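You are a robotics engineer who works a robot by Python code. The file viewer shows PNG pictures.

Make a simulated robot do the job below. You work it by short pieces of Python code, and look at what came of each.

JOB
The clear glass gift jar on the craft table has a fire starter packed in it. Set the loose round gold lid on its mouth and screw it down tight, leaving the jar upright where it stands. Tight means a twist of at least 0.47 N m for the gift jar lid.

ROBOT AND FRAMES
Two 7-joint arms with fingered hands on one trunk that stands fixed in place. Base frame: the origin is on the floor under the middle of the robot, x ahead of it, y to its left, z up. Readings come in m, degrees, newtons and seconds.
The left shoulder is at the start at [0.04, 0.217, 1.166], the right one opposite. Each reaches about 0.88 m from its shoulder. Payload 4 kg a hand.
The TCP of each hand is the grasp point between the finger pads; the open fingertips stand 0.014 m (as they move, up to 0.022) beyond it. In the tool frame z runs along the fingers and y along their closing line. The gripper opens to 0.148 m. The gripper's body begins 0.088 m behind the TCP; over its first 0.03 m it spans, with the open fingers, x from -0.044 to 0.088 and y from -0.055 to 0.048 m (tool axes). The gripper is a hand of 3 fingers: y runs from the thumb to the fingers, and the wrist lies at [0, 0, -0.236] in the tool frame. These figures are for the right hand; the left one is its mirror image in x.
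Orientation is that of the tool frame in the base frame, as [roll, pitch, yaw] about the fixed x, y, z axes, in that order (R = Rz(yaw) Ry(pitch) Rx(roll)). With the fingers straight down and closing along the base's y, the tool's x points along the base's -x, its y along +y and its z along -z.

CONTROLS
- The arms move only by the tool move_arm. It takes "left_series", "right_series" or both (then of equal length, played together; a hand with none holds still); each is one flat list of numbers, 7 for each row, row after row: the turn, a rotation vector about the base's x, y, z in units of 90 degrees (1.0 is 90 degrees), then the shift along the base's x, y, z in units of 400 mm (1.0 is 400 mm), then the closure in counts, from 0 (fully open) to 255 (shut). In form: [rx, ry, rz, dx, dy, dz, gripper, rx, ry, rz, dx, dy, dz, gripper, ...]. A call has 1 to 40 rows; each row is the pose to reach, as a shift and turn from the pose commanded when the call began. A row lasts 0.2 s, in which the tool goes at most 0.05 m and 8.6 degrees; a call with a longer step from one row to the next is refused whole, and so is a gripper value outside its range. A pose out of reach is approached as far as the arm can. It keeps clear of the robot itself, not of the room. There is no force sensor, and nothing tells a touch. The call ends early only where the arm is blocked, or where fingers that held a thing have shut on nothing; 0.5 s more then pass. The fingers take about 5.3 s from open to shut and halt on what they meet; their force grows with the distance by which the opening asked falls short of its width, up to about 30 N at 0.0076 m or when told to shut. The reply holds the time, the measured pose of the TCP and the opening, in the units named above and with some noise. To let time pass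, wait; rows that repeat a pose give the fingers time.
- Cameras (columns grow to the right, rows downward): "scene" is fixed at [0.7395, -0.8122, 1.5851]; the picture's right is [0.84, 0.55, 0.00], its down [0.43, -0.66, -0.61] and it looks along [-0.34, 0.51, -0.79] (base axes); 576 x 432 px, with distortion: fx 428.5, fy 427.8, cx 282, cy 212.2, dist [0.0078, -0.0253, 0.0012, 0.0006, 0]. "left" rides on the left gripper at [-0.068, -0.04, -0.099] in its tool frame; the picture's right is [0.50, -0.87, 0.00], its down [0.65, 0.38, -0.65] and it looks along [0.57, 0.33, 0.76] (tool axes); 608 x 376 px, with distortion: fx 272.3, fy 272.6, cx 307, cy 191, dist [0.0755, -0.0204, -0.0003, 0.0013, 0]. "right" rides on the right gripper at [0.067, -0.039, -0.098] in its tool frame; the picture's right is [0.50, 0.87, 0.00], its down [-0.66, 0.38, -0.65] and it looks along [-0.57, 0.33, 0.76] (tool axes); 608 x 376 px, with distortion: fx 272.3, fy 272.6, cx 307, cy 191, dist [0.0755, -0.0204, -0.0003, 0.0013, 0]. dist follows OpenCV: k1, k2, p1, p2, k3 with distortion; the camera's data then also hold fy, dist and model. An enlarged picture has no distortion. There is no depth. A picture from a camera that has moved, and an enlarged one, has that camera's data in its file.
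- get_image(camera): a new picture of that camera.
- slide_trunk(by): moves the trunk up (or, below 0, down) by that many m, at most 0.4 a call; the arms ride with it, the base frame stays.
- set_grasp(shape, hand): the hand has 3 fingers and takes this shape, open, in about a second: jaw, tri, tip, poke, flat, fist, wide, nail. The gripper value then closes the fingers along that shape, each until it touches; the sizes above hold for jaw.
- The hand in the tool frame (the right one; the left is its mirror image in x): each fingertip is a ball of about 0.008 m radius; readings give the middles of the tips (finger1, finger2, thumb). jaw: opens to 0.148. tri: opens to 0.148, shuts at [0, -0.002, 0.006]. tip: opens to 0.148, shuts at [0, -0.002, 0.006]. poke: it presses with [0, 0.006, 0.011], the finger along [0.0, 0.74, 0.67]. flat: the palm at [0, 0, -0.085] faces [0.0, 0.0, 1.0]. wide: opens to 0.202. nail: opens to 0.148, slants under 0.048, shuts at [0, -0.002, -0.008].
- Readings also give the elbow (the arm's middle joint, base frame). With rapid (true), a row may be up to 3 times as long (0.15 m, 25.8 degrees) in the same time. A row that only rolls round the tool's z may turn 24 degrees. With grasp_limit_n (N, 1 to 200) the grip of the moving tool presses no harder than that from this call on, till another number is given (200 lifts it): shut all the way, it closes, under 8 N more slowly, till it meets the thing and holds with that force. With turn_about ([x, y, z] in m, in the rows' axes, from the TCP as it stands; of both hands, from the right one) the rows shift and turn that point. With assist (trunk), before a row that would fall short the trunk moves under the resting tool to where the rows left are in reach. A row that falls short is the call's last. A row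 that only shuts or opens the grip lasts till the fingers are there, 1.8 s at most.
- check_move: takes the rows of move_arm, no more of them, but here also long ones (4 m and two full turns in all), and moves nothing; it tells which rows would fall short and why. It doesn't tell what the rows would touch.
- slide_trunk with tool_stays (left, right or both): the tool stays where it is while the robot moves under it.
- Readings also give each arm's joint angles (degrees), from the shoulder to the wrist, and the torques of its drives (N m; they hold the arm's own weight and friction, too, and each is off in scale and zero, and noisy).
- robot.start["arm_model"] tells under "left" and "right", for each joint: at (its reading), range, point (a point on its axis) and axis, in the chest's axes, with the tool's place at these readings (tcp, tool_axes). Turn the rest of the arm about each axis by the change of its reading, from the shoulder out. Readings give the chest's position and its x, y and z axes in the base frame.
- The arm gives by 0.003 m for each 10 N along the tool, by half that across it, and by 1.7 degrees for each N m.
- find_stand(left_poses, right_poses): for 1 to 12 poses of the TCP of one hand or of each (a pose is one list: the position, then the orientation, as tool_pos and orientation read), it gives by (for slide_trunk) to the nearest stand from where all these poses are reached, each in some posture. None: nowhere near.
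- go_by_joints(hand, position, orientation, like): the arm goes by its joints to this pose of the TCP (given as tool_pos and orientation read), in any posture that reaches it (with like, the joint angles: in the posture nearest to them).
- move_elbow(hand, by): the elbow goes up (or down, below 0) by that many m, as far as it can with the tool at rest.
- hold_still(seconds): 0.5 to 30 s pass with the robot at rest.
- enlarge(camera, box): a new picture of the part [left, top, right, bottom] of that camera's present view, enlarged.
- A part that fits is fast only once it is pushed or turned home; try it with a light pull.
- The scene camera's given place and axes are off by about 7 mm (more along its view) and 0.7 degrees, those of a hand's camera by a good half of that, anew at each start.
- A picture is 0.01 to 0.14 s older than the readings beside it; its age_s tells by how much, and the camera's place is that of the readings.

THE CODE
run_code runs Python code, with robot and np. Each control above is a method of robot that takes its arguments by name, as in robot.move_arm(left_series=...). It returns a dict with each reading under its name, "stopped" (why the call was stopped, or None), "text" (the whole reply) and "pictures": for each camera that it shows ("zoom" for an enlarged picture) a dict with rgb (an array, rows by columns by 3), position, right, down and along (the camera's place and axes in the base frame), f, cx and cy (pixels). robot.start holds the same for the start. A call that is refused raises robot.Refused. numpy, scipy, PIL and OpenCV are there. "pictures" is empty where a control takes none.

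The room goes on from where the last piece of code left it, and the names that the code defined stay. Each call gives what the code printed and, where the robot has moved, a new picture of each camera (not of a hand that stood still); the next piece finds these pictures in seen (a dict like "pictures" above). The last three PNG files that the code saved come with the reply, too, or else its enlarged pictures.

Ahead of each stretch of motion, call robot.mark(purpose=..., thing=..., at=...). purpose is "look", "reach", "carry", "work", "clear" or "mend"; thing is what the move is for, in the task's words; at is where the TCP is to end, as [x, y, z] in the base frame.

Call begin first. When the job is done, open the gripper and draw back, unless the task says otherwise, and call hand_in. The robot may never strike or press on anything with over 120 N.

Request:
begin()

```text
The code runs in /workdir/runs/start0.
clock: 0.0
left_tool_pos: [0.4525, -0.0027, 1.0891]
left_orientation: [179.9, 0.0, 179.9]
left_grip_width: 0.1479
left_shape: jaw
left_fingertips: [[-0.0708, 0.0413, 0.0061], [0.071, 0.0409, 0.0065], [-0.0004, -0.0819, 0.006]]
left_joint angles: [111.5, 12.8, -89.6, 93.2, -107.1, 114.9, -46.9]
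left_joint torques: [16.05, 1.37, 6.67, -1.76, 0.09, -0.07, -0.04]
left_elbow: [0.3764, 0.2673, 1.2997]
right_tool_pos: [0.3647, -0.5093, 1.1088]
right_orientation: [179.9, 0.0, 179.9]
right_grip_width: 0.1481
right_shape: jaw
right_fingertips: [[0.0707, 0.0404, 0.0063], [-0.0713, 0.0414, 0.0061], [-0.0003, -0.0824, 0.0066]]
right_joint angles: [-3.1, 125.5, -1.2, 98.8, -84.7, 96.8, 67.2]
right_joint torques: [4.77, 18.52, 5.11, -3.67, -0.09, -0.12, -0.06]
right_elbow: [0.0799, -0.5143, 1.3716]
trunk travel left (down, up): [-0.336, 0.169]
chest position: [0.0039, -0.0025, 1.1645]
chest axes: [[1.0, -0.0002, -0.0037], [0.0002, 1.0, 0.0019], [0.0037, -0.0019, 1.0]]
at 0 s; pictures: scene, right, left
```

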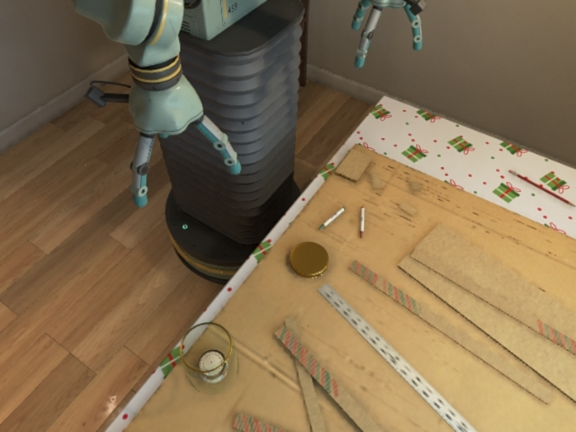

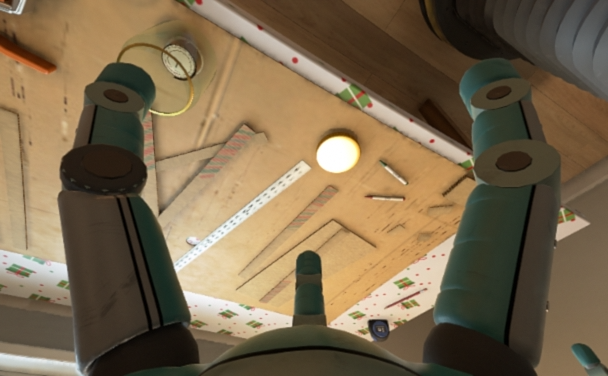

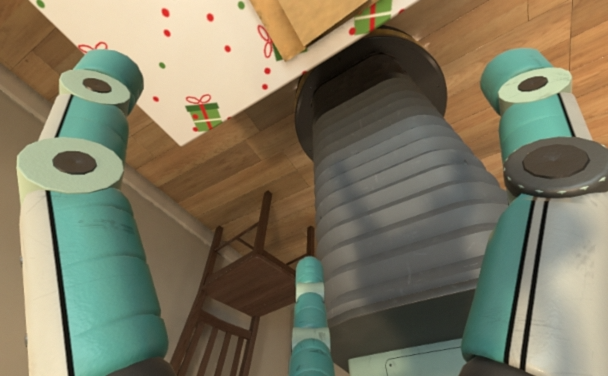

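```python
import json
s=robot.start
print({k:v for k,v in s.items() if k not in ('pictures','text')})
for k,p in s['pictures'].items(): print(k,{a:b for a,b in p.items() if a!='rgb'})
from PIL import Image
Z={}
def zoom(name,cam,box):
    r=robot.enlarge(camera=cam,box=box)
    p=r['pictures']['zoom']; Z[name]=p
    Image.fromarray(p['rgb']).save(name+'.png')
    print(name,p['rgb'].shape,{a:b for a,b in p.items() if a!='rgb'})
    return p
zoom('s_jar','scene',[155,305,275,415]);zoom('s_lid','scene',[260,222,360,297]);zoom('r_jar','right',[105,20,225,130]);
```

```text
{'stopped': None, 'clock': 0.0, 'left_tool_pos': [0.4525, -0.0027, 1.0891], 'left_orientation': [179.9, 0.0, 179.9], 'left_grip_width': 0.1479, 'left_shape': 'jaw', 'left_fingertips': [[-0.0708, 0.0413, 0.0061], [0.071, 0.0409, 0.0065], [-0.0004, -0.0819, 0.006]], 'left_joint angles': [111.5, 12.8, -89.6, 93.2, -107.1, 114.9, -46.9], 'left_joint torques': [16.05, 1.37, 6.67, -1.76, 0.09, -0.07, -0.04], 'left_elbow': [0.3764, 0.2673, 1.2997], 'right_tool_pos': [0.3647, -0.5093, 1.1088], 'right_orientation': [179.9, 0.0, 179.9], 'right_grip_width': 0.1481, 'right_shape': 'jaw', 'right_fingertips': [[0.0707, 0.0404, 0.0063], [-0.0713, 0.0414, 0.0061], [-0.0003, -0.0824, 0.0066]], 'right_joint angles': [-3.1, 125.5, -1.2, 98.8, -84.7, 96.8, 67.2], 'right_joint torques': [4.77, 18.52, 5.11, -3.67, -0.09, -0.12, -0.06], 'right_elbow': [0.0799, -0.5143, 1.3716], 'trunk travel left (down, up)': [-0.336, 0.169], 'chest position': [0.0039, -0.0025, 1.1645], 'chest axes': [[1.0, -0.0002, -0.0037], [0.0002, 1.0, 0.0019], [0.0037, -0.0019, 1.0]], 'arm_model': {'left': {'at': [111.45, 12.77, -89.6, 93.21, -107.09, 114.94, -46.91], 'range': [[-66.0, 170.0], [-23.0, 147.0], [-147.0, 147.0], [2.0, 144.0], [-164.0, 164.0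], [-164.0, 164.0], [-172.0, 172.0]], 'point': [[0.0356, 0.1487, 0.0007], [0.0356, 0.2188, 0.0005], [0.135, 0.2431, 0.0399], [0.3728, 0.2705, 0.1346], [0.4138, 0.1879, 0.1517], [0.4425, 0.0017, 0.1649], [0.4429, 0.0015, 0.1099]], 'axis': [[0.0, -1.0, 0.0019], [-0.3692, 0.0018, 0.9293], [-0.9064, -0.2218, -0.3596], [0.3706, -0.0086, -0.9287], [-0.1519, 0.9859, -0.0698], [0.5882, 0.6335, 0.5028], [-0.0072, 0.0026, 1.0]], 'slides': [False, False, False, False, False, False, False], 'tcp': [0.4442, 0.001, -0.0708], 'tool_axes': [[-1.0, 0.0004, -0.0072], [0.0005, 1.0, -0.0026], [0.0072, -0.0026, -1.0]]}, 'right': {'at': [-3.09, 125.5, -1.2, 98.76, -84.74, 96.76, 67.21], 'range': [[-66.0, 170.0], [-23.0, 147.0], [-147.0, 147.0], [2.0, 144.0], [-164.0, 164.0], [-164.0, 164.0], [-172.0, 172.0]], 'point': [[0.0356, -0.1441, 0.0012], [0.0356, -0.2143, 0.0014], [0.0388, -0.3034, 0.0651], [0.0763, -0.5116, 0.2117], [0.169, -0.5259, 0.2149], [0.3544, -0.5048, 0.1856], [0.3548, -0.505, 0.1306]], 'axis': [[0.0, -1.0, 0.0019], [-0.9987, 0.0001, 0.0502], [0.0292, -0.813, 0.5815], [0.0619, 0.5821, 0.8108], [0.9816, 0.1116, -0.155], [0.34, 0.7965, -0.5], [0.0073, -0.0028, -1.0]], 'slides': [False, False, False, False, False, False, False], 'tcp': [0.3561, -0.5055, -0.05], 'tool_axes': [[-1.0, 0.0011, -0.0073], [0.0011, 1.0, -0.0028], [0.0073, -0.0028, -1.0]]}}}
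scene {'position': array([ 0.7395, -0.8122,  1.5851]), 'right': array([0.8358, 0.5491, 0.    ]), 'down': array([ 0.434 , -0.6606, -0.6125]), 'along': array([-0.3363,  0.5119, -0.7904]), 'f': 428.5, 'cx': 282.0, 'cy': 212.2, 'fy': 427.8, 'dist': array([ 0.0078, -0.0253,  0.0012,  0.0006,  0.    ]), 'model': 'radial', 'age_s': 0.035}
right {'position': array([ 0.2961, -0.5473,  1.2078]), 'right': array([-0.4996,  0.8663,  0.0009]), 'down': array([0.6548, 0.377 , 0.6551]), 'along': array([ 0.5672,  0.3279, -0.7555]), 'f': 272.3, 'cx': 307.0, 'cy': 191.0, 'fy': 272.6, 'dist': array([ 0.0755, -0.0204, -0.0003,  0.0013,  0.    ]), 'model': 'radial', 'age_s': 0.027}
left {'position': array([ 0.5207, -0.0423,  1.1894]), 'right': array([-5.009e-01, -8.655e-01,  7.000e-04]), 'down': array([-0.6542,  0.3791,  0.6545]), 'along': array([-0.5667,  0.3273, -0.7561]), 'f': 272.3, 'cx': 307.0, 'cy': 191.0, 'fy': 272.6, 'dist': array([ 0.0755, -0.0204, -0.0003,  0.0013,  0.    ]), 'model': 'radial', 'age_s': 0.033}
s_jar (435, 576, 3) {'position': array([ 0.7395, -0.8122,  1.5851]), 'right': array([0.8358, 0.5491, 0.    ]), 'down': array([ 0.434 , -0.6606, -0.6125]), 'along': array([-0.3363,  0.5119, -0.7904]), 'f': 1694.8, 'cx': 552.9, 'cy': -367.1, 'age_s': 0.035}
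s_lid (435, 576, 3) {'position': array([ 0.7395, -0.8122,  1.5851]), 'right': array([0.8358, 0.5491, 0.    ]), 'down': array([ 0.434 , -0.6606, -0.6125]), 'along': array([-0.3363,  0.5119, -0.7904]), 'f': 2469.0, 'cx': 126.9, 'cy': -55.3, 'age_s': 0.035}
r_jar (378, 608, 3) {'position': array([ 0.2961, -0.5473,  1.2078]), 'right': array([-0.4996,  0.8663,  0.0009]), 'down': array([0.6548, 0.377 , 0.6551]), 'along': array([ 0.5672,  0.3279, -0.7555]), 'f': 961.8, 'cx': 790.1, 'cy': 585.6, 'age_s': 0.027}
at 0 s; pictures: s_jar.png, s_lid.png, r_jar.png
```

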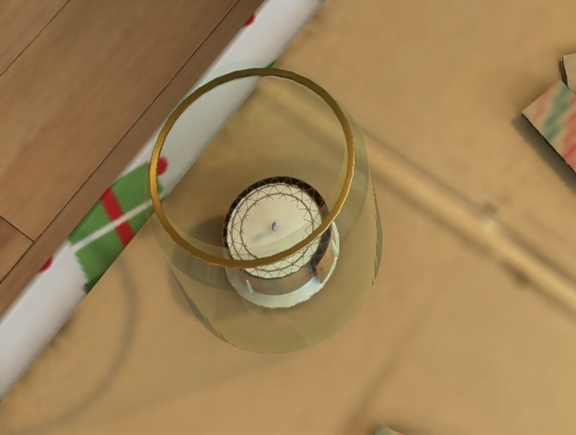

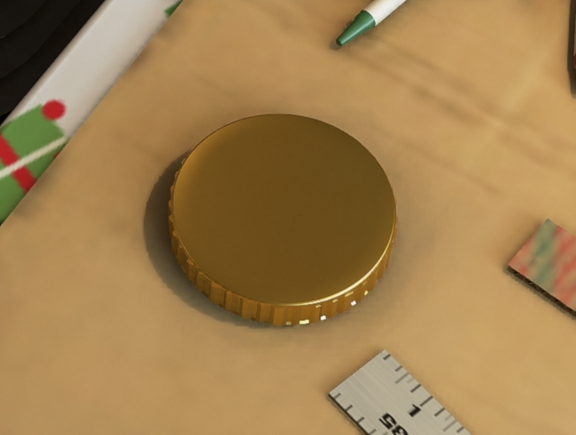

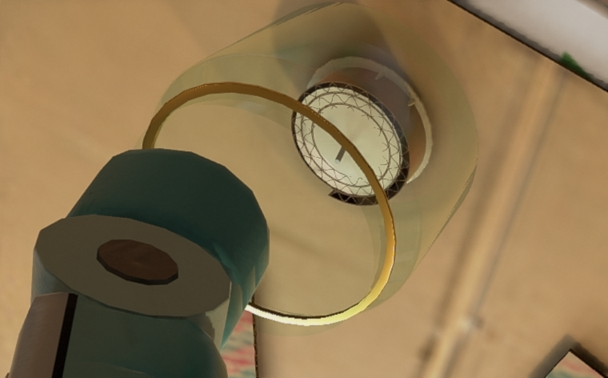

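```python
zoom('r_lid','right',[290,120,390,182]);
zoom('s_all','scene',[100,150,476,432]);
zoom('r_all','right',[100,0,500,250]);
import cv2
def ray(p,u,v):
    fx=p['f']; fy=p.get('fy',fx)
    if 'dist' in p:
        K=np.array([[fx,0,p['cx']],[0,fy,p['cy']],[0,0,1]])
        x,y=cv2.undistortPoints(np.array([[[u,v]]],float),K,np.array(p['dist'],float))[0,0]
    else: x=(u-p['cx'])/fx; y=(v-p['cy'])/fy
    d=np.array(p['along'])+x*np.array(p['right'])+y*np.array(p['down'])
    return np.array(p['position']),d/np.linalg.norm(d)
def proj(p,X):
    X=np.atleast_2d(X)-np.array(p['position'])
    C=np.stack([X@p['right'],X@p['down'],X@p['along']],1)
    fx=p['f']; fy=p.get('fy',fx)
    K=np.array([[fx,0,p['cx']],[0,fy,p['cy']],[0,0,1]])
    return cv2.projectPoints(C,np.zeros(3),np.zeros(3),K,np.array(p.get('dist',np.zeros(5)),float))[0][:,0]
def tri(*rs):
    A=np.zeros((3,3));b=np.zeros(3)
    for o,d in rs:
        M=np.eye(3)-np.outer(d,d);A+=M;b+=M@o
    X=np.linalg.solve(A,b)
    return X,[np.linalg.norm(np.cross(X-o,d)) for o,d in rs]
def onz(p,u,v,z):
    o,d=ray(p,u,v);return o+d*(z-o[2])/d[2]
print(tri(ray(Z['s_jar'],251,166),ray(Z['r_jar'],269,204)))
print(tri(ray(Z['s_jar'],275,229),ray(Z['r_jar'],347,147)))
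print(tri(ray(Z['s_lid'],285,210),ray(s['pictures']['right'],338,154)))
```

```text
r_lid (378, 608, 3) {'position': array([ 0.2961, -0.5473,  1.2078]), 'right': array([-0.4996,  0.8663,  0.0009]), 'down': array([0.6548, 0.377 , 0.6551]), 'along': array([ 0.5672,  0.3279, -0.7555]), 'f': 1667.6, 'cx': 103.8, 'cy': 432.1, 'age_s': 0.027}
s_all (435, 576, 3) {'position': array([ 0.7395, -0.8122,  1.5851]), 'right': array([0.8358, 0.5491, 0.    ]), 'down': array([ 0.434 , -0.6606, -0.6125]), 'along': array([-0.3363,  0.5119, -0.7904]), 'f': 656.2, 'cx': 279.0, 'cy': 96.8, 'age_s': 0.035}
r_all (378, 608, 3) {'position': array([ 0.2961, -0.5473,  1.2078]), 'right': array([-0.4996,  0.8663,  0.0009]), 'down': array([0.6548, 0.377 , 0.6551]), 'along': array([ 0.5672,  0.3279, -0.7555]), 'f': 421.8, 'cx': 314.7, 'cy': 286.5, 'age_s': 0.027}
(array([ 0.48768555, -0.65330352,  0.86387308]), [np.float64(0.00853457629681066), np.float64(0.008534576296810894)])
(array([ 0.48994001, -0.65301193,  0.78775876]), [np.float64(0.010096563859106154), np.float64(0.010096563859106105)])
(array([ 0.5144232 , -0.35527185,  0.76900781]), [np.float64(0.002784897789291602), np.float64(0.002784897789291607)])
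at 0 s; pictures: r_lid.png, s_all.png, r_all.png
```

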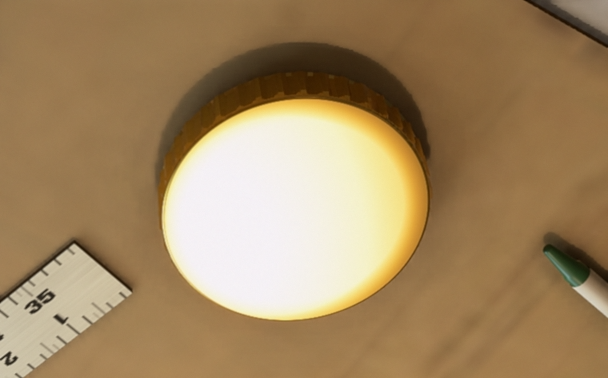

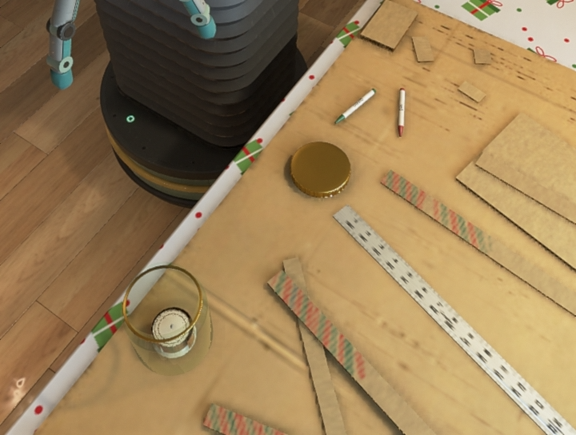

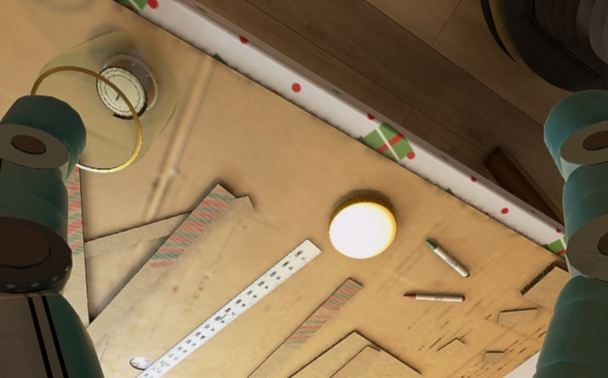

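```python
from scipy.spatial.transform import Rotation as Rot
from scipy.optimize import least_squares
def tiles(cam,x0,y0,x1,y1,w,h):
    out=[]
    nx=int(np.ceil((x1-x0)/w*1.08));ny=int(np.ceil((y1-y0)/h*1.08))
    for yy in np.linspace(y0,y1-h,ny):
        for xx in np.linspace(x0,x1-w,nx):
            r=robot.enlarge(camera=cam,box=[int(xx),int(yy),int(xx+w),int(yy+h)])
            out.append(r['pictures']['zoom'])
    return out
V={}
V['scene']=tiles('scene',130,100,576,432,144,108)
V['r0']=tiles('right',0,0,608,376,200,124)
print(len(V['scene']),len(V['r0']))
r=robot.get_image(camera='right');print(r['text']); print({a:b for a,b in r['pictures']['right'].items() if a!='rgb'})
print([tuple(p['position']) for p in V['r0']][:4])
def ortho(ts,z,x0=0.36,x1=0.96,y0=-0.80,y1=0.0,res=0.0007,cam=None):
    xs=np.arange(x0,x1,res);ys=np.arange(y0,y1,res)
    X,Y=np.meshgrid(xs,ys,indexing='ij')
    P=np.stack([X,Y,np.full_like(X,z)],-1)
    out=np.zeros(X.shape+(3,),np.uint8);best=np.zeros(X.shape)
    for p in ts:
        c=cam or p
        D=P-c['position'];zz=D@c['along']
        u=(D@c['right'])/zz*p['f']+p['cx'];v=(D@c['down'])/zz*p['f']+p['cy']
        H,W=p['rgb'].shape[:2]
        sc=np.minimum(np.minimum(u,W-1-u),np.minimum(v,H-1-v))*(zz>0)
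        im=cv2.remap(p['rgb'],u.astype(np.float32),v.astype(np.float32),cv2.INTER_LINEAR)
        m=sc>best;out[m]=im[m];best[m]=sc[m]
    return out
a=ortho(V['scene'],0.752);b=ortho(V['r0'],0.752)
Image.fromarray(a).save('oa.png');Image.fromarray(b).save('ob.png')
for pose in ([0.488,-0.653,0.80,90,0,27],[0.47,-0.615,0.80,90,0,27],[0.488,-0.653,0.87,180,0,180]):
    try: print(robot.find_stand(left_poses=[pose])['text'])
    except Exception as e: print(e)
print(robot.find_stand(right_poses=[[0.488,-0.653,0.87,180,0,180],[0.514,-0.355,0.775,180,0,-60]])['text'])
```

```text
16 16
taken
{'position': array([ 0.2961, -0.5473,  1.2078]), 'right': array([-0.4996,  0.8663,  0.0009]), 'down': array([0.6548, 0.377 , 0.6551]), 'along': array([ 0.5672,  0.3279, -0.7555]), 'f': 272.3, 'cx': 307.0, 'cy': 191.0, 'fy': 272.6, 'dist': array([ 0.0755, -0.0204, -0.0003,  0.0013,  0.    ]), 'model': 'radial', 'age_s': 0.027}
[(np.float64(0.2961), np.float64(-0.5473), np.float64(1.2078)), (np.float64(0.2961), np.float64(-0.5473), np.float64(1.2078)), (np.float64(0.2961), np.float64(-0.5473), np.float64(1.2078)), (np.float64(0.2961), np.float64(-0.5473), np.float64(1.2078))]
by: None
by: None
by: None
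by: None
at 0 s; pictures: scene, oa.png, ob.png
```

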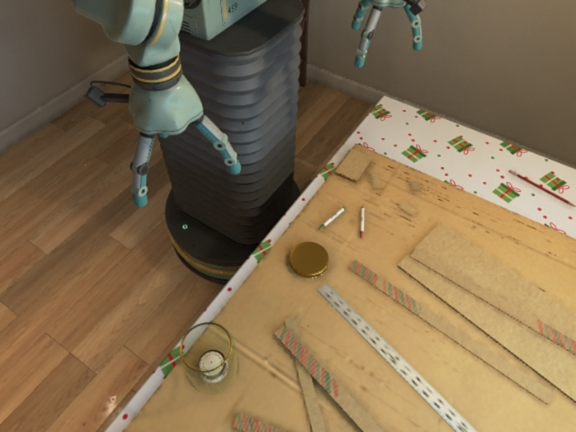

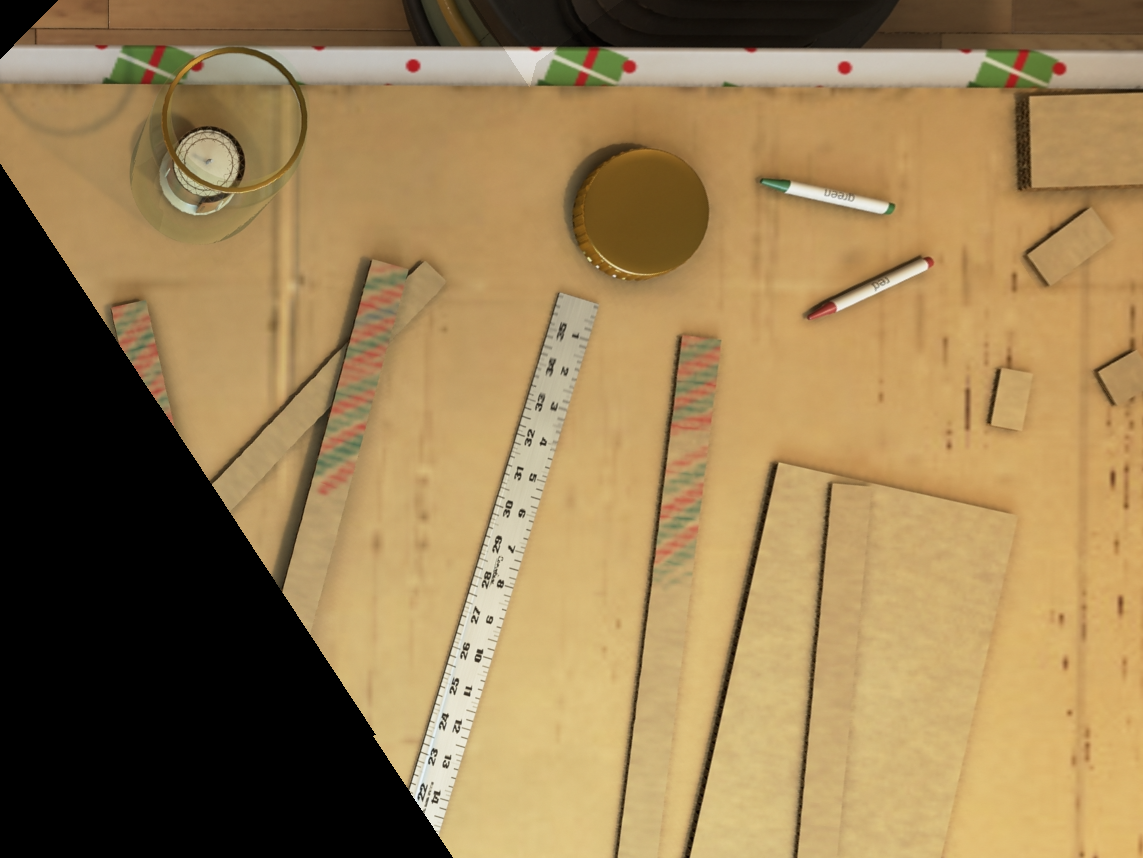

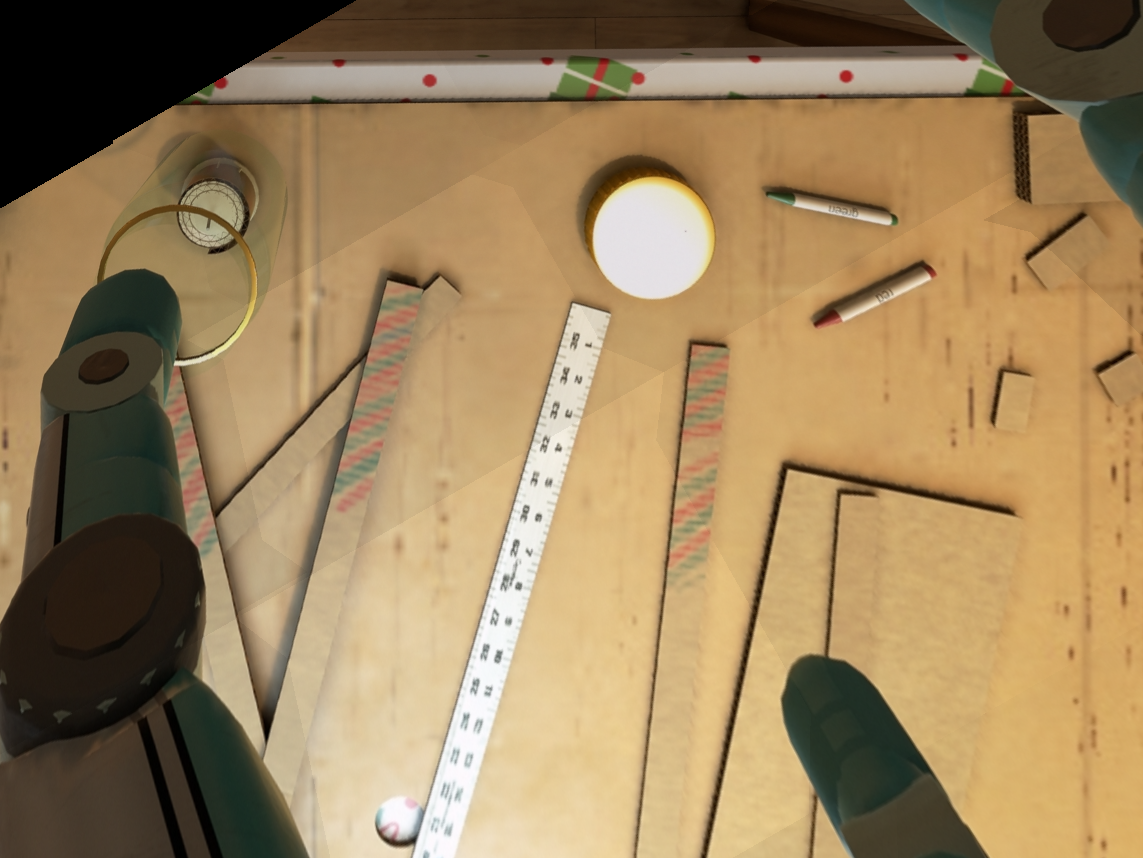

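```python
for pose in ([0.488,-0.653,0.87,180,0,180],[0.488,-0.653,0.87,180,0,0],[0.514,-0.355,0.775,180,0,-60],[0.514,-0.355,0.775,180,0,180],[0.48,-0.645,0.87,180,0,180],[0.47,-0.635,0.87,180,0,180],[0.46,-0.625,0.87,180,0,180]):
    print(pose,robot.find_stand(right_poses=[pose])['text'])
p0=np.array(s['right_tool_pos'])
for tgt in ([0.488,-0.653,0.87],[0.488,-0.653,0.92],[0.495,-0.66,0.87],[0.514,-0.355,0.775]):
    d=(np.array(tgt)-p0)/0.4
    print(tgt,robot.check_move(right_series=[0,0,0,*d,0])['text'])
AM=s['arm_model']
def fk(q,side='right',st=s,full=False):
    m=AM[side];T=np.eye(4);ax=[];pt=[]
    for i in range(7):
        a=np.array(m['axis'][i]);a/=np.linalg.norm(a);p=np.array(m['point'][i])
        ax.append(T[:3,:3]@a);pt.append(T[:3,:3]@p+T[:3,3])
        R=Rot.from_rotvec(a*np.radians(q[i]-m['at'][i])).as_matrix()
        M=np.eye(4);M[:3,:3]=R;M[:3,3]=p-R@p;T=T@M
    C=np.array(st['chest axes']).T;c=np.array(st['chest position'])
    P=C@(T[:3,:3]@np.array(m['tcp'])+T[:3,3])+c
    R=C@T[:3,:3]@np.array(m['tool_axes']).T
    if full: return P,R,np.array(ax)@C.T,np.array(pt)@C.T+c
    return P,R
print(fk(s['right_joint angles'],full=True))
```

```text
[0.488, -0.653, 0.87, 180, 0, 180] by: None
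[0.488, -0.653, 0.87, 180, 0, 0] by: None
[0.514, -0.355, 0.775, 180, 0, -60] by: 0.0
[0.514, -0.355, 0.775, 180, 0, 180] by: 0.0
[0.48, -0.645, 0.87, 180, 0, 180] by: None
[0.47, -0.635, 0.87, 180, 0, 180] by: 0.0
[0.46, -0.625, 0.87, 180, 0, 180] by: 0.0
[0.488, -0.653, 0.87] right hand would fall short: row 1 (row 1: joint 1 at its end (1 is at the shoulder); short by 0.019 m and 0.0 degrees; another posture of the arm reaches the last pose; with assist the robot looks for a place from which the rows are in reach)
right fingertips at the last pose, as now bent (base frame): [[0.415, -0.611, 0.866], [0.557, -0.611, 0.866], [0.486, -0.734, 0.866]]
[0.488, -0.653, 0.92] every row is in reach
right fingertips at the last pose, as now bent (base frame): [[0.415, -0.611, 0.916], [0.557, -0.611, 0.916], [0.486, -0.734, 0.916]]
[0.495, -0.66, 0.87] right hand would fall short: row 1 (row 1: joint 1 at its end (1 is at the shoulder); short by 0.03 m and 0.0 degrees; another posture of the arm reaches the last pose; with assist the robot looks for a place from which the rows are in reach)
right fingertips at the last pose, as now bent (base frame): [[0.422, -0.618, 0.866], [0.564, -0.618, 0.866], [0.493, -0.741, 0.866]]
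[0.514, -0.355, 0.775] right hand would fall short: row 1 (row 1: joint 1, 2 at its end (1 is at the shoulder); short by 0.033 m and 0.0 degrees; another posture of the arm reaches the last pose; with assist the robot looks for a place from which the rows are in reach)
right fingertips at the last pose, as now bent (base frame): [[0.441, -0.313, 0.771], [0.583, -0.313, 0.771], [0.512, -0.436, 0.771]]
(array([ 0.35944461, -0.50758973,  1.11205291]), array([[-1.00003075e+00,  1.00751313e-03,  2.38459146e-03],
       [ 1.03513992e-03,  1.00000583e+00,  6.51428407e-05],
       [-2.38181889e-03,  6.02714731e-05, -1.00003637e+00]]), array([[-1.92969652e-04, -1.00000180e+00,  0.00000000e+00],
       [-9.98543892e-01,  2.04366242e-04,  5.40717690e-02],
       [ 3.12907167e-02, -8.14125409e-01,  5.79852250e-01],
       [ 6.51558063e-02,  5.80527143e-01,  8.11637757e-01],
       [ 9.80884460e-01,  1.12260224e-01, -1.58982132e-01],
       [ 3.37614924e-01,  7.97896006e-01, -4.99381441e-01],
       [ 2.38451857e-03,  6.51408497e-05, -1.00000580e+00]]), array([[ 0.03947562, -0.1466094 ,  1.16529449],
       [ 0.03946233, -0.21680978,  1.16536111],
       [ 0.04289129, -0.30603145,  1.22887938],
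       [ 0.08091756, -0.5145175 ,  1.37493841],
       [ 0.17363627, -0.52878971,  1.37771384],
       [ 0.35890269, -0.50756475,  1.3476615 ],
       [ 0.35903233, -0.50760717,  1.29265937]]))
at 0 s; pictures: scene
```

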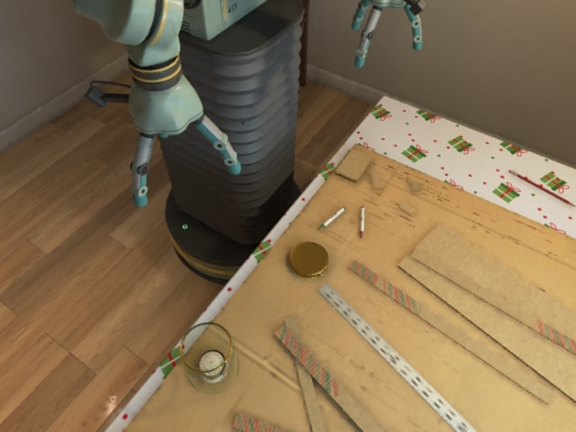

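```python
rng=np.array(AM['right']['range'])
def ik(P,yaw,dz,q0,w=0.0):
    Rt=Rot.from_euler('xyz',[180,0,yaw],degrees=True).as_matrix()
    off=np.array(s['right_tool_pos'])-fk(s['right_joint angles'])[0]
    def f(q):
        p,R=fk(q);p=p+off+[0,0,dz]
        m=np.minimum(q-rng[:,0],rng[:,1]-q)[:6]
        return np.r_[(p-P)*1000,Rot.from_matrix(R@Rt.T).as_rotvec()*300,1.0/(m+1)]
    lo=rng[:,0].copy();hi=rng[:,1].copy();lo[6]=-500;hi[6]=500
    r=least_squares(f,q0,bounds=(lo,hi))
    return r.x,np.linalg.norm(r.fun[:6])
np.set_printoptions(precision=4,suppress=True,linewidth=160)
for dz in (-0.10,-0.13,-0.16,-0.19):
    print('dz',dz)
    for P in ([0.514,-0.355,0.783],[0.50,-0.5,0.92],[0.49,-0.653,0.92],[0.49,-0.653,0.885],[0.49,-0.653,0.865]):
        q,e=ik(np.array(P),180,dz,np.array([-50,130,-40,50,-85,97,67.]))
        print(P,np.round(q,1),round(e,2))
```

```text
dz -0.1
[0.514, -0.355, 0.783] [-59.8 139.8  27.6  92.9 -78.8  59.3 104.1] 0.0
[0.5, -0.5, 0.92] [-45.  126.5  29.5  77.  -87.2  91.4  69. ] 0.0
[0.49, -0.653, 0.92] [-56.  131.2  10.2  37.3 -64.2  97.2  28.1] 0.0
[0.49, -0.653, 0.885] [-58.  131.4   5.9  40.5 -56.4  89.7  30.5] 0.0
[0.49, -0.653, 0.865] [-59.7 131.8   3.5  41.5 -51.6  85.8  31.1] 0.0
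dz -0.13
[0.514, -0.355, 0.783] [-57.3 137.7  31.2  93.4 -81.8  66.  102.5] 0.0
[0.5, -0.5, 0.92] [-43.7 126.4  32.9  75.  -90.8  98.2  66. ] 0.0
[0.49, -0.653, 0.92] [-55.4 131.8  13.2  32.8 -69.8 104.4  24.2] 0.0
[0.49, -0.653, 0.885] [-56.2 131.2   9.6  37.8 -63.1  96.1  28.6] 0.0
[0.49, -0.653, 0.865] [-57.3 131.3   7.2  39.7 -58.7  91.8  30. ] 0.0
dz -0.16
[0.514, -0.355, 0.783] [-55.2 136.1  34.6  93.4 -84.4  72.7 100.5] 0.0
[0.5, -0.5, 0.92] [-42.7 126.8  36.3  72.4 -94.4 105.   62.4] 0.0
[0.49, -0.653, 0.92] [-56.5 133.6  14.5  25.4 -73.6 112.9  17.5] 0.0
[0.49, -0.653, 0.885] [-55.4 131.7  12.8  33.7 -69.  103.2  25. ] 0.0
[0.49, -0.653, 0.865] [-55.8 131.3  10.8  36.7 -65.2  98.4  27.6] 0.0
dz -0.19
[0.514, -0.355, 0.783] [-53.3 134.8  38.   92.9 -86.6  79.2  98.1] 0.0
[0.5, -0.5, 0.92] [-42.2 127.6  39.8  69.1 -98.4 112.   58.1] 0.0
[0.49, -0.653, 0.92] [-61.2 137.4   4.4  10.9 -67.6 125.3   4.3] 2.23
[0.49, -0.653, 0.885] [-56.1 133.2  14.6  27.  -73.2 111.3  18.9] 0.0
[0.49, -0.653, 0.865] [-55.4 132.   13.6  31.9 -70.6 105.7  23.3] 0.0
at 0 s; pictures: none, as the robot has not moved
```

```python
ST={'r0':s}
robot.mark(purpose='reach',thing='gold lid',at=[0.512,-0.355,0.785])
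r=robot.slide_trunk(by=-0.12);print(r['text']);ST['r1']=r
V['r1']=tiles('right',0,0,608,376,200,124)
print({a:b for a,b in V['r1'][0].items() if a!='rgb'})
Image.fromarray(ortho(V['r1'],0.762)).save('ob.png')
```

```text
clock: 2.2
left_tool_pos: [0.4519, -0.0016, 0.9725]
left_orientation: [179.9, -0.1, 179.8]
left_grip_width: 0.1479
left_shape: jaw
left_fingertips: [[-0.0708, 0.0413, 0.0061], [0.071, 0.0409, 0.0065], [-0.0004, -0.0819, 0.006]]
left_joint angles: [111.5, 12.7, -89.6, 93.0, -107.1, 115.2, -47.2]
left_joint torques: [15.26, 1.24, 6.6, -1.82, 0.07, -0.12, 0.01]
left_elbow: [0.3769, 0.2669, 1.1804]
right_tool_pos: [0.3634, -0.5103, 0.9901]
right_orientation: [179.9, 0.0, 179.9]
right_grip_width: 0.1481
right_shape: jaw
right_fingertips: [[0.0707, 0.0404, 0.0063], [-0.0713, 0.0414, 0.0061], [-0.0003, -0.0824, 0.0066]]
right_joint angles: [-3.2, 125.7, -1.3, 98.5, -84.5, 96.8, 67.0]
right_joint torques: [4.86, 17.64, 5.27, -3.12, -0.13, -0.16, -0.06]
right_elbow: [0.0837, -0.513, 1.2544]
trunk travel left (down, up): [-0.216, 0.289]
chest position: [0.0049, -0.0029, 1.0452]
chest axes: [[1.0, 0.0, -0.0036], [0.0, 1.0, 0.0019], [0.0036, -0.0019, 1.0]]
{'position': array([ 0.2963, -0.5479,  1.0893]), 'right': array([-0.499 ,  0.8666,  0.0033]), 'down': array([0.6565, 0.3755, 0.6542]), 'along': array([ 0.5656,  0.3287, -0.7563]), 'f': 851.7, 'cx': 919.8, 'cy': 575.0, 'age_s': 0.044}
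at 2 s; pictures: scene, right, left, ob.png
```

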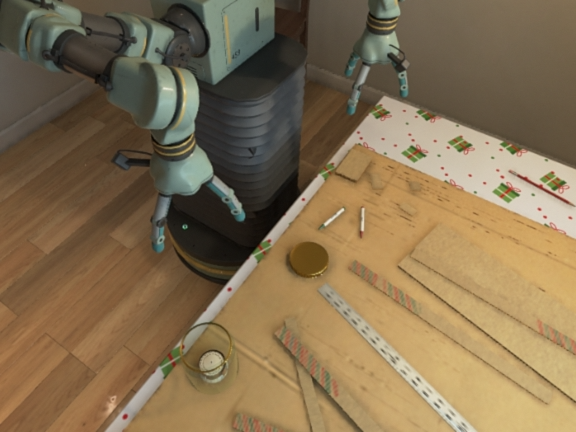

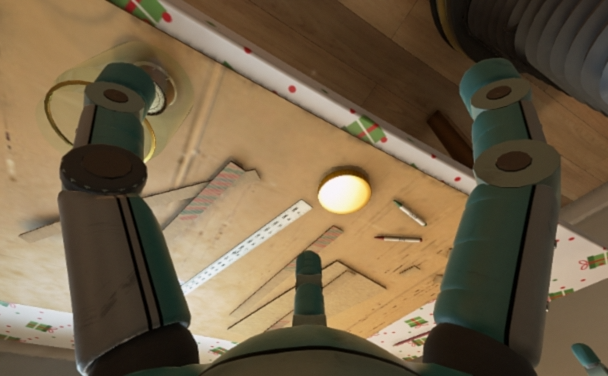

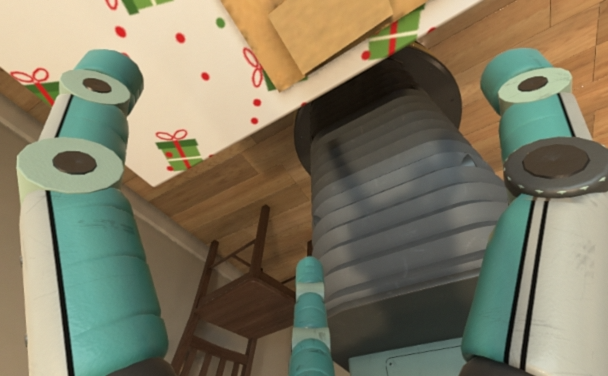

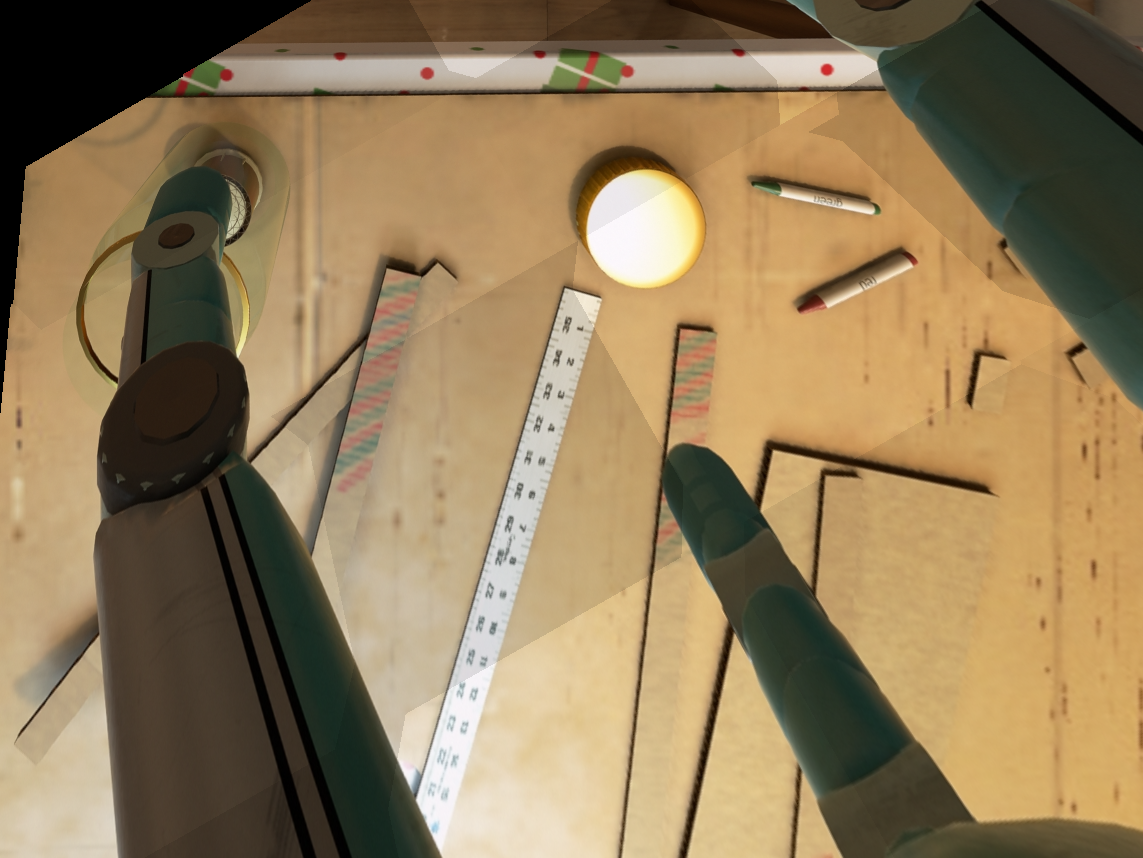

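```python
def camof(p): return dict(position=np.array(p['position']),right=np.array(p['right']),down=np.array(p['down']),along=np.array(p['along']))
def camR(c):
    M=np.stack([c['right'],c['down'],c['along']],1);U,_,Vt=np.linalg.svd(M);return U@Vt
def adj(c,d):
    R=camR(c);R2=R@Rot.from_rotvec(d[3:]).as_matrix()
    return dict(position=c['position']+R@d[:3],right=R2[:,0],down=R2[:,1],along=R2[:,2])
def nrm(c,P):
    D=P-c['position'];z=D@c['along'];return np.stack([(D@c['right'])/z,(D@c['down'])/z],-1)
def sample(ts,N):
    # one best tile for the whole patch
    best=None;bs=-1e9
    for p in ts:
        H,W=p['rgb'].shape[:2];u=N[...,0]*p['f']+p['cx'];v=N[...,1]*p['f']+p['cy']
        sc=min(u.min(),W-1-u.max(),v.min(),H-1-v.max())
        if sc>bs: bs=sc;best=(p,u,v)
    if bs<-8: return None
    p,u,v=best
    return cv2.remap(cv2.GaussianBlur(p['rgb'],(0,0),0.6),u.astype(np.float32),v.astype(np.float32),cv2.INTER_LINEAR,borderMode=cv2.BORDER_REPLICATE)
def patch(name,c,X,h,res=0.0005):
    g=np.arange(-h,h+1)*res;A,B=np.meshgrid(g,g,indexing='ij')
    P=np.stack([A+X[0],B+X[1],np.full_like(A,X[2])],-1)
    if (X-c['position'])@c['along']<0.03: return None
    return sample(V[name],nrm(c,P))
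def hp(im):
    g=np.log(im.astype(np.float32)[...,1]+20);return cv2.GaussianBlur(g,(0,0),1.2)-cv2.GaussianBlur(g,(0,0),7)
def o2w(u,v): return np.array([0.36+v*0.0007,-0.8+u*0.0007,0.752])
# (u,v,group) in the scene ortho picture
F=[(413,66,'cloth'),(629,67,'cloth'),(582,66,'cloth'),(845,68,'cloth'),(1059,69,'cloth'),
 (570,333,'rul'),(558,368,'rul'),(547,403,'rul'),(536,439,'rul'),(525,474,'rul'),(514,510,'rul'),(503,546,'rul'),(493,580,'rul'),(483,617,'rul'),(472,652,'rul'),(461,688,'rul'),(450,724,'rul'),(440,759,'rul'),
 (376,541,'b'),(423,472,'b'),(880,395,'b'),(948,438,'b'),(967,400,'b'),(1014,283,'b'),(965,255,'b'),(1061,619,'b'),(1065,662,'b'),(1121,604,'b'),(1087,745,'b'),(1113,454,'b'),(280,293,'b'),(292,345,'b'),(292,130,'b'),(908,310,'b'),(765,140,'b'),
 (700,375,'s1'),(690,450,'s1'),(680,510,'s1'),(676,545,'s1'),(380,295,'f'),(366,350,'f'),(352,410,'f'),(338,470,'f'),(133,325,'f')]
C0={k:camof(V[k][0]) for k in V}
CA=dict(C0)
NS=np.array([nrm(C0['scene'],o2w(u,v)) for u,v,g in F])
def backp(c,n,z):
    d=c['along']+n[0]*c['right']+n[1]*c['down'];return c['position']+d*(z-c['position'][2])/d[2]
PZ=np.full(len(F),0.757)
def match(name,search=40,thr=0.6):
    out=[]
    for i in range(len(F)):
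        X=backp(CA['scene'],NS[i],PZ[i]);h=18 if F[i][2]!='b' else 30
        a=patch('scene',CA['scene'],X,h+10);b=patch(name,CA[name],X,h+search)
        if a is None or b is None: continue
        m=cv2.matchTemplate(hp(b),hp(a)[10:-10,10:-10],cv2.TM_CCOEFF_NORMED)
        k=np.unravel_index(m.argmax(),m.shape)
        if m[k]<thr or min(k)==0 or max(k)==2*search: continue
        sub=lambda l,c,r:0.5*(l-r)/(l-2*c+r)
        d=np.array([k[0]+sub(m[k[0]-1,k[1]],m[k],m[k[0]+1,k[1]]),k[1]+sub(m[k[0],k[1]-1],m[k],m[k[0],k[1]+1])])-search
        out.append((i,nrm(CA[name],X+np.r_[d*0.0005,0]),m[k],d))
    return out
OB={}
def BA(verbose=True):
    global CA,PZ,MOUNT,GZ,XP
    names=[k for k in OB];groups=['cloth','rul','b','s1'];n=len(F)
    X0=np.array([backp(CA['scene'],NS[i],PZ[i]) for i in range(n)])
    def un(x):
        c={'scene':adj(C0['scene'],x[:6])}
        for j,k in enumerate(names): c[k]=adj(adj(C0[k],x[12+6*j:18+6*j]),x[6:12])
        o=12+6*len(names);return c,x[o:o+4],x[o+4:].reshape(-1,3)
    def f(x):
        c,gz,X=un(x)
        rob=lambda e:e/np.sqrt(np.sqrt(1+(e/1.5)**2))
        R=[x[:3]/np.array([.005,.005,.008]),x[3:6]/np.radians(.5),x[6:9]/0.003,x[9:12]/np.radians(.3)]
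        R.append(rob((nrm(c['scene'],X)-NS).ravel()/0.0003))
        for j,k in enumerate(names):
            R+= [x[12+6*j:15+6*j]/0.0008,x[15+6*j:18+6*j]/np.radians(0.1)]
            idx=[o[0] for o in OB[k]]
            R.append(rob((nrm(c[k],X[idx])-np.array([o[1] for o in OB[k]])).ravel()/0.0007))
        R.append(np.array([(X[i,2]-gz[groups.index(F[i][2])])/0.0002 if F[i][2] in groups else (X[i,2]-gz[2]-0.006)/0.01 for i in range(n)]))
        return np.concatenate(R)
    x0=np.r_[np.zeros(12+6*len(names)),[PZ.mean()]*4,X0.ravel()]
    r=least_squares(f,x0,x_scale=0.001)
    c,GZ,XP=un(r.x);CA.update(c);PZ=XP[:,2].copy();MOUNT=r.x[6:12]
    sd=np.sqrt(np.diag(np.linalg.inv(r.jac.T@r.jac)))
    if verbose:
        o=12+6*len(names)
        print('cost',r.cost,len(r.fun)-len(r.x),'scene',r.x[:3]*1e3,np.degrees(r.x[3:6]),'\nmount',r.x[6:9]*1e3,np.degrees(r.x[9:12]),'sd',sd[6:9]*1e3,np.degrees(sd[9:12]),'\nz',GZ,sd[o:o+4],'pt5',XP[5],sd[o+19:o+22])
        for j,k in enumerate(names):
            idx=[o[0] for o in OB[k]];e=np.linalg.norm(nrm(c[k],XP[idx])-np.array([o[1] for o in OB[k]]),axis=1)
            print(k,len(idx),'med',np.median(e).round(5),'max',e.max().round(5),r.x[12+6*j:15+6*j]*1e3,np.degrees(r.x[15+6*j:18+6*j]))
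for k in ('r0','r1'):
    OB[k]=[o for o in match(k) if F[o[0]][2] in('rul','cloth','b')];print(k,[(o[0],round(float(o[2]),2),o[3].round(0).tolist()) for o in OB[k]])
BA()
for k in ('r0','r1'): OB[k]=match(k,6,0.65)
BA()
```

```text
r0 [(0, 0.99, [14.0, 26.0]), (1, 0.99, [10.0, 14.0]), (2, 0.97, [11.0, 16.0]), (3, 0.99, [5.0, 2.0]), (5, 0.98, [5.0, 20.0]), (6, 0.98, [3.0, 21.0]), (7, 0.97, [2.0, 22.0]), (8, 0.95, [0.0, 23.0]), (9, 0.92, [-2.0, 24.0]), (10, 0.95, [-3.0, 25.0]), (11, 0.94, [-5.0, 27.0]), (12, 0.92, [-6.0, 28.0]), (13, 0.92, [-8.0, 29.0]), (14, 0.92, [-9.0, 30.0]), (15, 0.9, [-10.0, 31.0]), (16, 0.87, [-11.0, 32.0]), (17, 0.84, [-12.0, 33.0]), (18, 0.98, [-7.0, 33.0]), (19, 0.98, [-4.0, 30.0]), (20, 0.98, [-9.0, 7.0]), (21, 0.97, [-12.0, 5.0]), (22, 0.98, [-11.0, 4.0]), (23, 0.85, [-1.0, -2.0]), (24, 0.97, [-3.0, 0.0]), (25, 0.98, [-22.0, 5.0]), (26, 0.98, [-25.0, 6.0]), (27, 0.98, [-23.0, 3.0]), (28, 0.97, [-29.0, 7.0]), (29, 0.98, [-16.0, -1.0]), (31, 0.99, [5.0, 35.0]), (32, 0.62, [10.0, -3.0]), (33, 0.8, [8.0, 4.0]), (34, 0.95, [7.0, 7.0])]
r1 [(0, 0.99, [10.0, 25.0]), (1, 0.98, [6.0, 8.0]), (2, 0.96, [6.0, 11.0]), (3, 0.99, [2.0, -8.0]), (5, 0.97, [-3.0, 17.0]), (6, 0.97, [-5.0, 18.0]), (7, 0.97, [-7.0, 19.0]), (8, 0.94, [-9.0, 20.0]), (9, 0.91, [-11.0, 22.0]), (10, 0.94, [-13.0, 23.0]), (11, 0.93, [-15.0, 24.0]), (12, 0.91, [-17.0, 25.0]), (13, 0.91, [-20.0, 27.0]), (14, 0.91, [-22.0, 28.0]), (15, 0.89, [-24.0, 29.0]), (16, 0.89, [-26.0, 30.0]), (17, 0.9, [-28.0, 31.0]), (18, 0.97, [-19.0, 33.0]), (19, 0.95, [-16.0, 28.0]), (20, 0.98, [-17.0, -2.0]), (21, 0.96, [-22.0, -7.0]), (22, 0.96, [-18.0, -7.0]), (23, 0.87, [-8.0, -13.0]), (24, 0.95, [-9.0, -10.0]), (25, 0.97, [-36.0, -9.0]), (26, 0.98, [-39.0, -8.0]), (27, 0.98, [-36.0, -12.0]), (29, 0.97, [-26.0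, -15.0]), (30, 0.98, [1.0, 35.0]), (31, 0.98, [-4.0, 36.0]), (33, 0.76, [7.0, -6.0]), (34, 0.95, [3.0, 1.0])]
code7:74: RuntimeWarning: invalid value encountered in sqrt
  sd=np.sqrt(np.diag(np.linalg.inv(r.jac.T@r.jac)))
cost 109.23104032623951 126 scene [ 7.7883  4.5022 12.3808] [-0.0155  0.5035 -0.6444] 
mount [ 0.0488 -0.5709 -3.6301] [-0.1912 -0.1169  0.2814] sd [2.7466 2.7708 2.7183] [0.0975 0.1811 0.19  ] 
z [  0.738    0.7445   0.742  -22.0713] [0.0046 0.0046 0.0046    nan] pt5 [ 0.6063 -0.3895  0.7445] [0.0035 0.0033 0.0046]
r0 33 med 0.00018 max 0.02849 [-0.0195 -0.0363 -0.3239] [-0.0066 -0.0008  0.0531]
r1 32 med 0.00017 max 0.00535 [ 0.0229 -0.0043  0.0658] [-0.0147 -0.0122 -0.0218]
cost 10.816411602934496 130 scene [ 7.1466  5.9881 14.4032] [ 0.1135  0.5217 -0.6658] 
mount [ 0.3128 -0.0495 -3.9033] [-0.1383 -0.0647  0.2908] sd [2.743  2.7678 2.7101] [0.0938 0.1804 0.1899] 
z [  0.7386   0.7452   0.7426 -29.1641] [    0.0046     0.0045     0.0045 11587.6175] pt5 [ 0.6054 -0.3892  0.7452] [0.0035 0.0033 0.0045]
r0 35 med 0.00015 max 0.00076 [-0.1552  0.1271 -0.3403] [0.0112 0.0112 0.054 ]
r1 32 med 0.00014 max 0.00048 [ 0.1771 -0.1307  0.0629] [-0.0266 -0.0184 -0.0217]
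at 2 s; pictures: none, as the robot has not moved
```

```python
for i in range(len(F)):
    if F[i][2] in('s1','f'): PZ[i]=GZ[2]+0.004
for k in ('r0','r1'): OB[k]=match(k,10,0.65)
BA()
from scipy.ndimage import map_coordinates, gaussian_filter1d
def edgepts(p,pts,mode,skip=None,w=7):
    el=cv2.fitEllipse(np.array(pts,np.float32));(cx,cy),(a,b),an=el;an=np.radians(an)
    im=cv2.GaussianBlur(p['rgb'].astype(np.float32),(0,0),0.8);out=[]
    for t in np.radians(np.arange(0,360,4)):
        e=np.array([a/2*np.cos(t),b/2*np.sin(t)]);n=np.array([np.cos(t)/a,np.sin(t)/b]);n/=np.linalg.norm(n)
        M=np.array([[np.cos(an),-np.sin(an)],[np.sin(an),np.cos(an)]]);e=M@e+[cx,cy];n=M@n
        if skip and skip(*e): continue
        ss=np.arange(-w,w+.01,.25);P=e+ss[:,None]*n
        c=np.stack([map_coordinates(im[...,k],[P[:,1],P[:,0]],order=1) for k in range(3)],1)
        if mode=='blueup': g=np.gradient(c[:,2])
        else: g=np.linalg.norm(np.gradient(c,axis=0),axis=1)
        out.append(P[g.argmax()])
    return np.array(out)
E={}
E['s_jar']=edgepts(Z['s_jar'],[(262,68),(320,86),(355,160),(322,232),(243,267),(178,243),(149,180),(180,104)],'blueup',w=4)
E['r_jar']=edgepts(Z['r_jar'],[(143,140),(165,103),(225,82),(300,100),(370,162),(396,240),(375,302),(310,326),(260,317)],'any',skip=lambda u,v:(u<245 and v>140),w=4)
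E['s_lid']=edgepts(Z['s_lid'],[(280,114),(355,138),(396,212),(365,278),(290,305),(215,281),(174,205),(205,141)],'any',w=4)
E['r_lid']=edgepts(Z['r_lid'],[(305,99),(390,124),(428,195),(385,283),(285,320),(200,293),(164,225),(210,133)],'any',w=4)
def ton(p,uv): return (np.array(uv,float)-[p['cx'],p['cy']])/p['f']
def fitcirc(obs,x0,fix=None):
    def f(x):
        R=[]
        for c,N in obs:
            P=np.array([backp(c,n,x[2]) for n in N]);R.append((np.linalg.norm(P[:,:2]-x[:2],axis=1)-x[3])*1000)
        if fix: R.append(np.array([(x[k]-v)*1e5 for k,v in fix.items()]))
        return np.concatenate(R)
    r=least_squares(f,x0,loss='soft_l1',f_scale=0.3,x_scale=0.001);return r.x,np.median(abs(r.fun))
JOB=[('scene','s_jar'),('r0','r_jar')];LOB=[('scene','s_lid'),('r0','r_lid')]
def fits():
    global JAR,LID
    JAR,e=fitcirc([(CA[c],ton(Z[k],E[k])) for c,k in JOB],[.49,-.655,.86,.042]);print('jar',JAR,e)
    LID,e=fitcirc([(CA[c],ton(Z[k],E[k])) for c,k in LOB],[.514,-.355,.77,.045]);print('lid',LID,e)
fits()
def draw(p,c,circs,name,pts=None):
    im=np.ascontiguousarray(cv2.resize(p['rgb'],None,fx=2,fy=2,interpolation=cv2.INTER_CUBIC));t=np.radians(np.arange(0,360,4))
    for (x,y,z,r_),col in zip(circs,[(255,0,0),(0,0,255),(0,255,0),(255,0,255),(0,255,255)]):
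        N=nrm(c,np.stack([x+r_*np.cos(t),y+r_*np.sin(t),0*t+z],1));uv=(N*p['f']+[p['cx'],p['cy']])*2+0.5
        for u in uv: cv2.circle(im,tuple(int(round(k)) for k in u),1,col,-1)
    if pts is not None:
        for u in pts: cv2.circle(im,tuple(int(round(k*2+.5)) for k in u),1,(255,255,255),-1)
    Image.fromarray(im).save(name)
zt=GZ[2]
draw(Z['s_jar'],CA['scene'],[JAR,[*JAR[:2],zt,0.048]],'d1.png')
draw(Z['r_jar'],CA['r0'],[JAR,[*JAR[:2],zt,0.048]],'d2.png')
draw(Z['r_lid'],CA['r0'],[LID,[*LID[:2],zt,LID[3]]],'d3.png')
```

```text
cost 24.12541737035364 142 scene [ 7.4503  6.319  14.7038] [ 0.133   0.4915 -0.6495] 
mount [ 0.3746 -0.066  -4.0576] [-0.1216 -0.0735  0.2938] sd [2.7418 2.7675 2.7072] [0.0926 0.1803 0.1899] 
z [0.7387 0.7452 0.7427 0.7467] [0.0046 0.0045 0.0045 0.0045] pt5 [ 0.6051 -0.3894  0.7452] [0.0035 0.0033 0.0045]
r0 39 med 0.00013 max 0.00077 [-0.153   0.1536 -0.3088] [0.0133 0.011  0.0541]
r1 34 med 0.00014 max 0.011 [ 0.1793 -0.1584  0.0205] [-0.0268 -0.0192 -0.0215]
jar [ 0.4973 -0.6485  0.8567  0.0435] 0.19202473473577814
lid [ 0.524  -0.3442  0.7579  0.0428] 0.23993351277571198
at 2 s; pictures: d1.png, d2.png, d3.png
```

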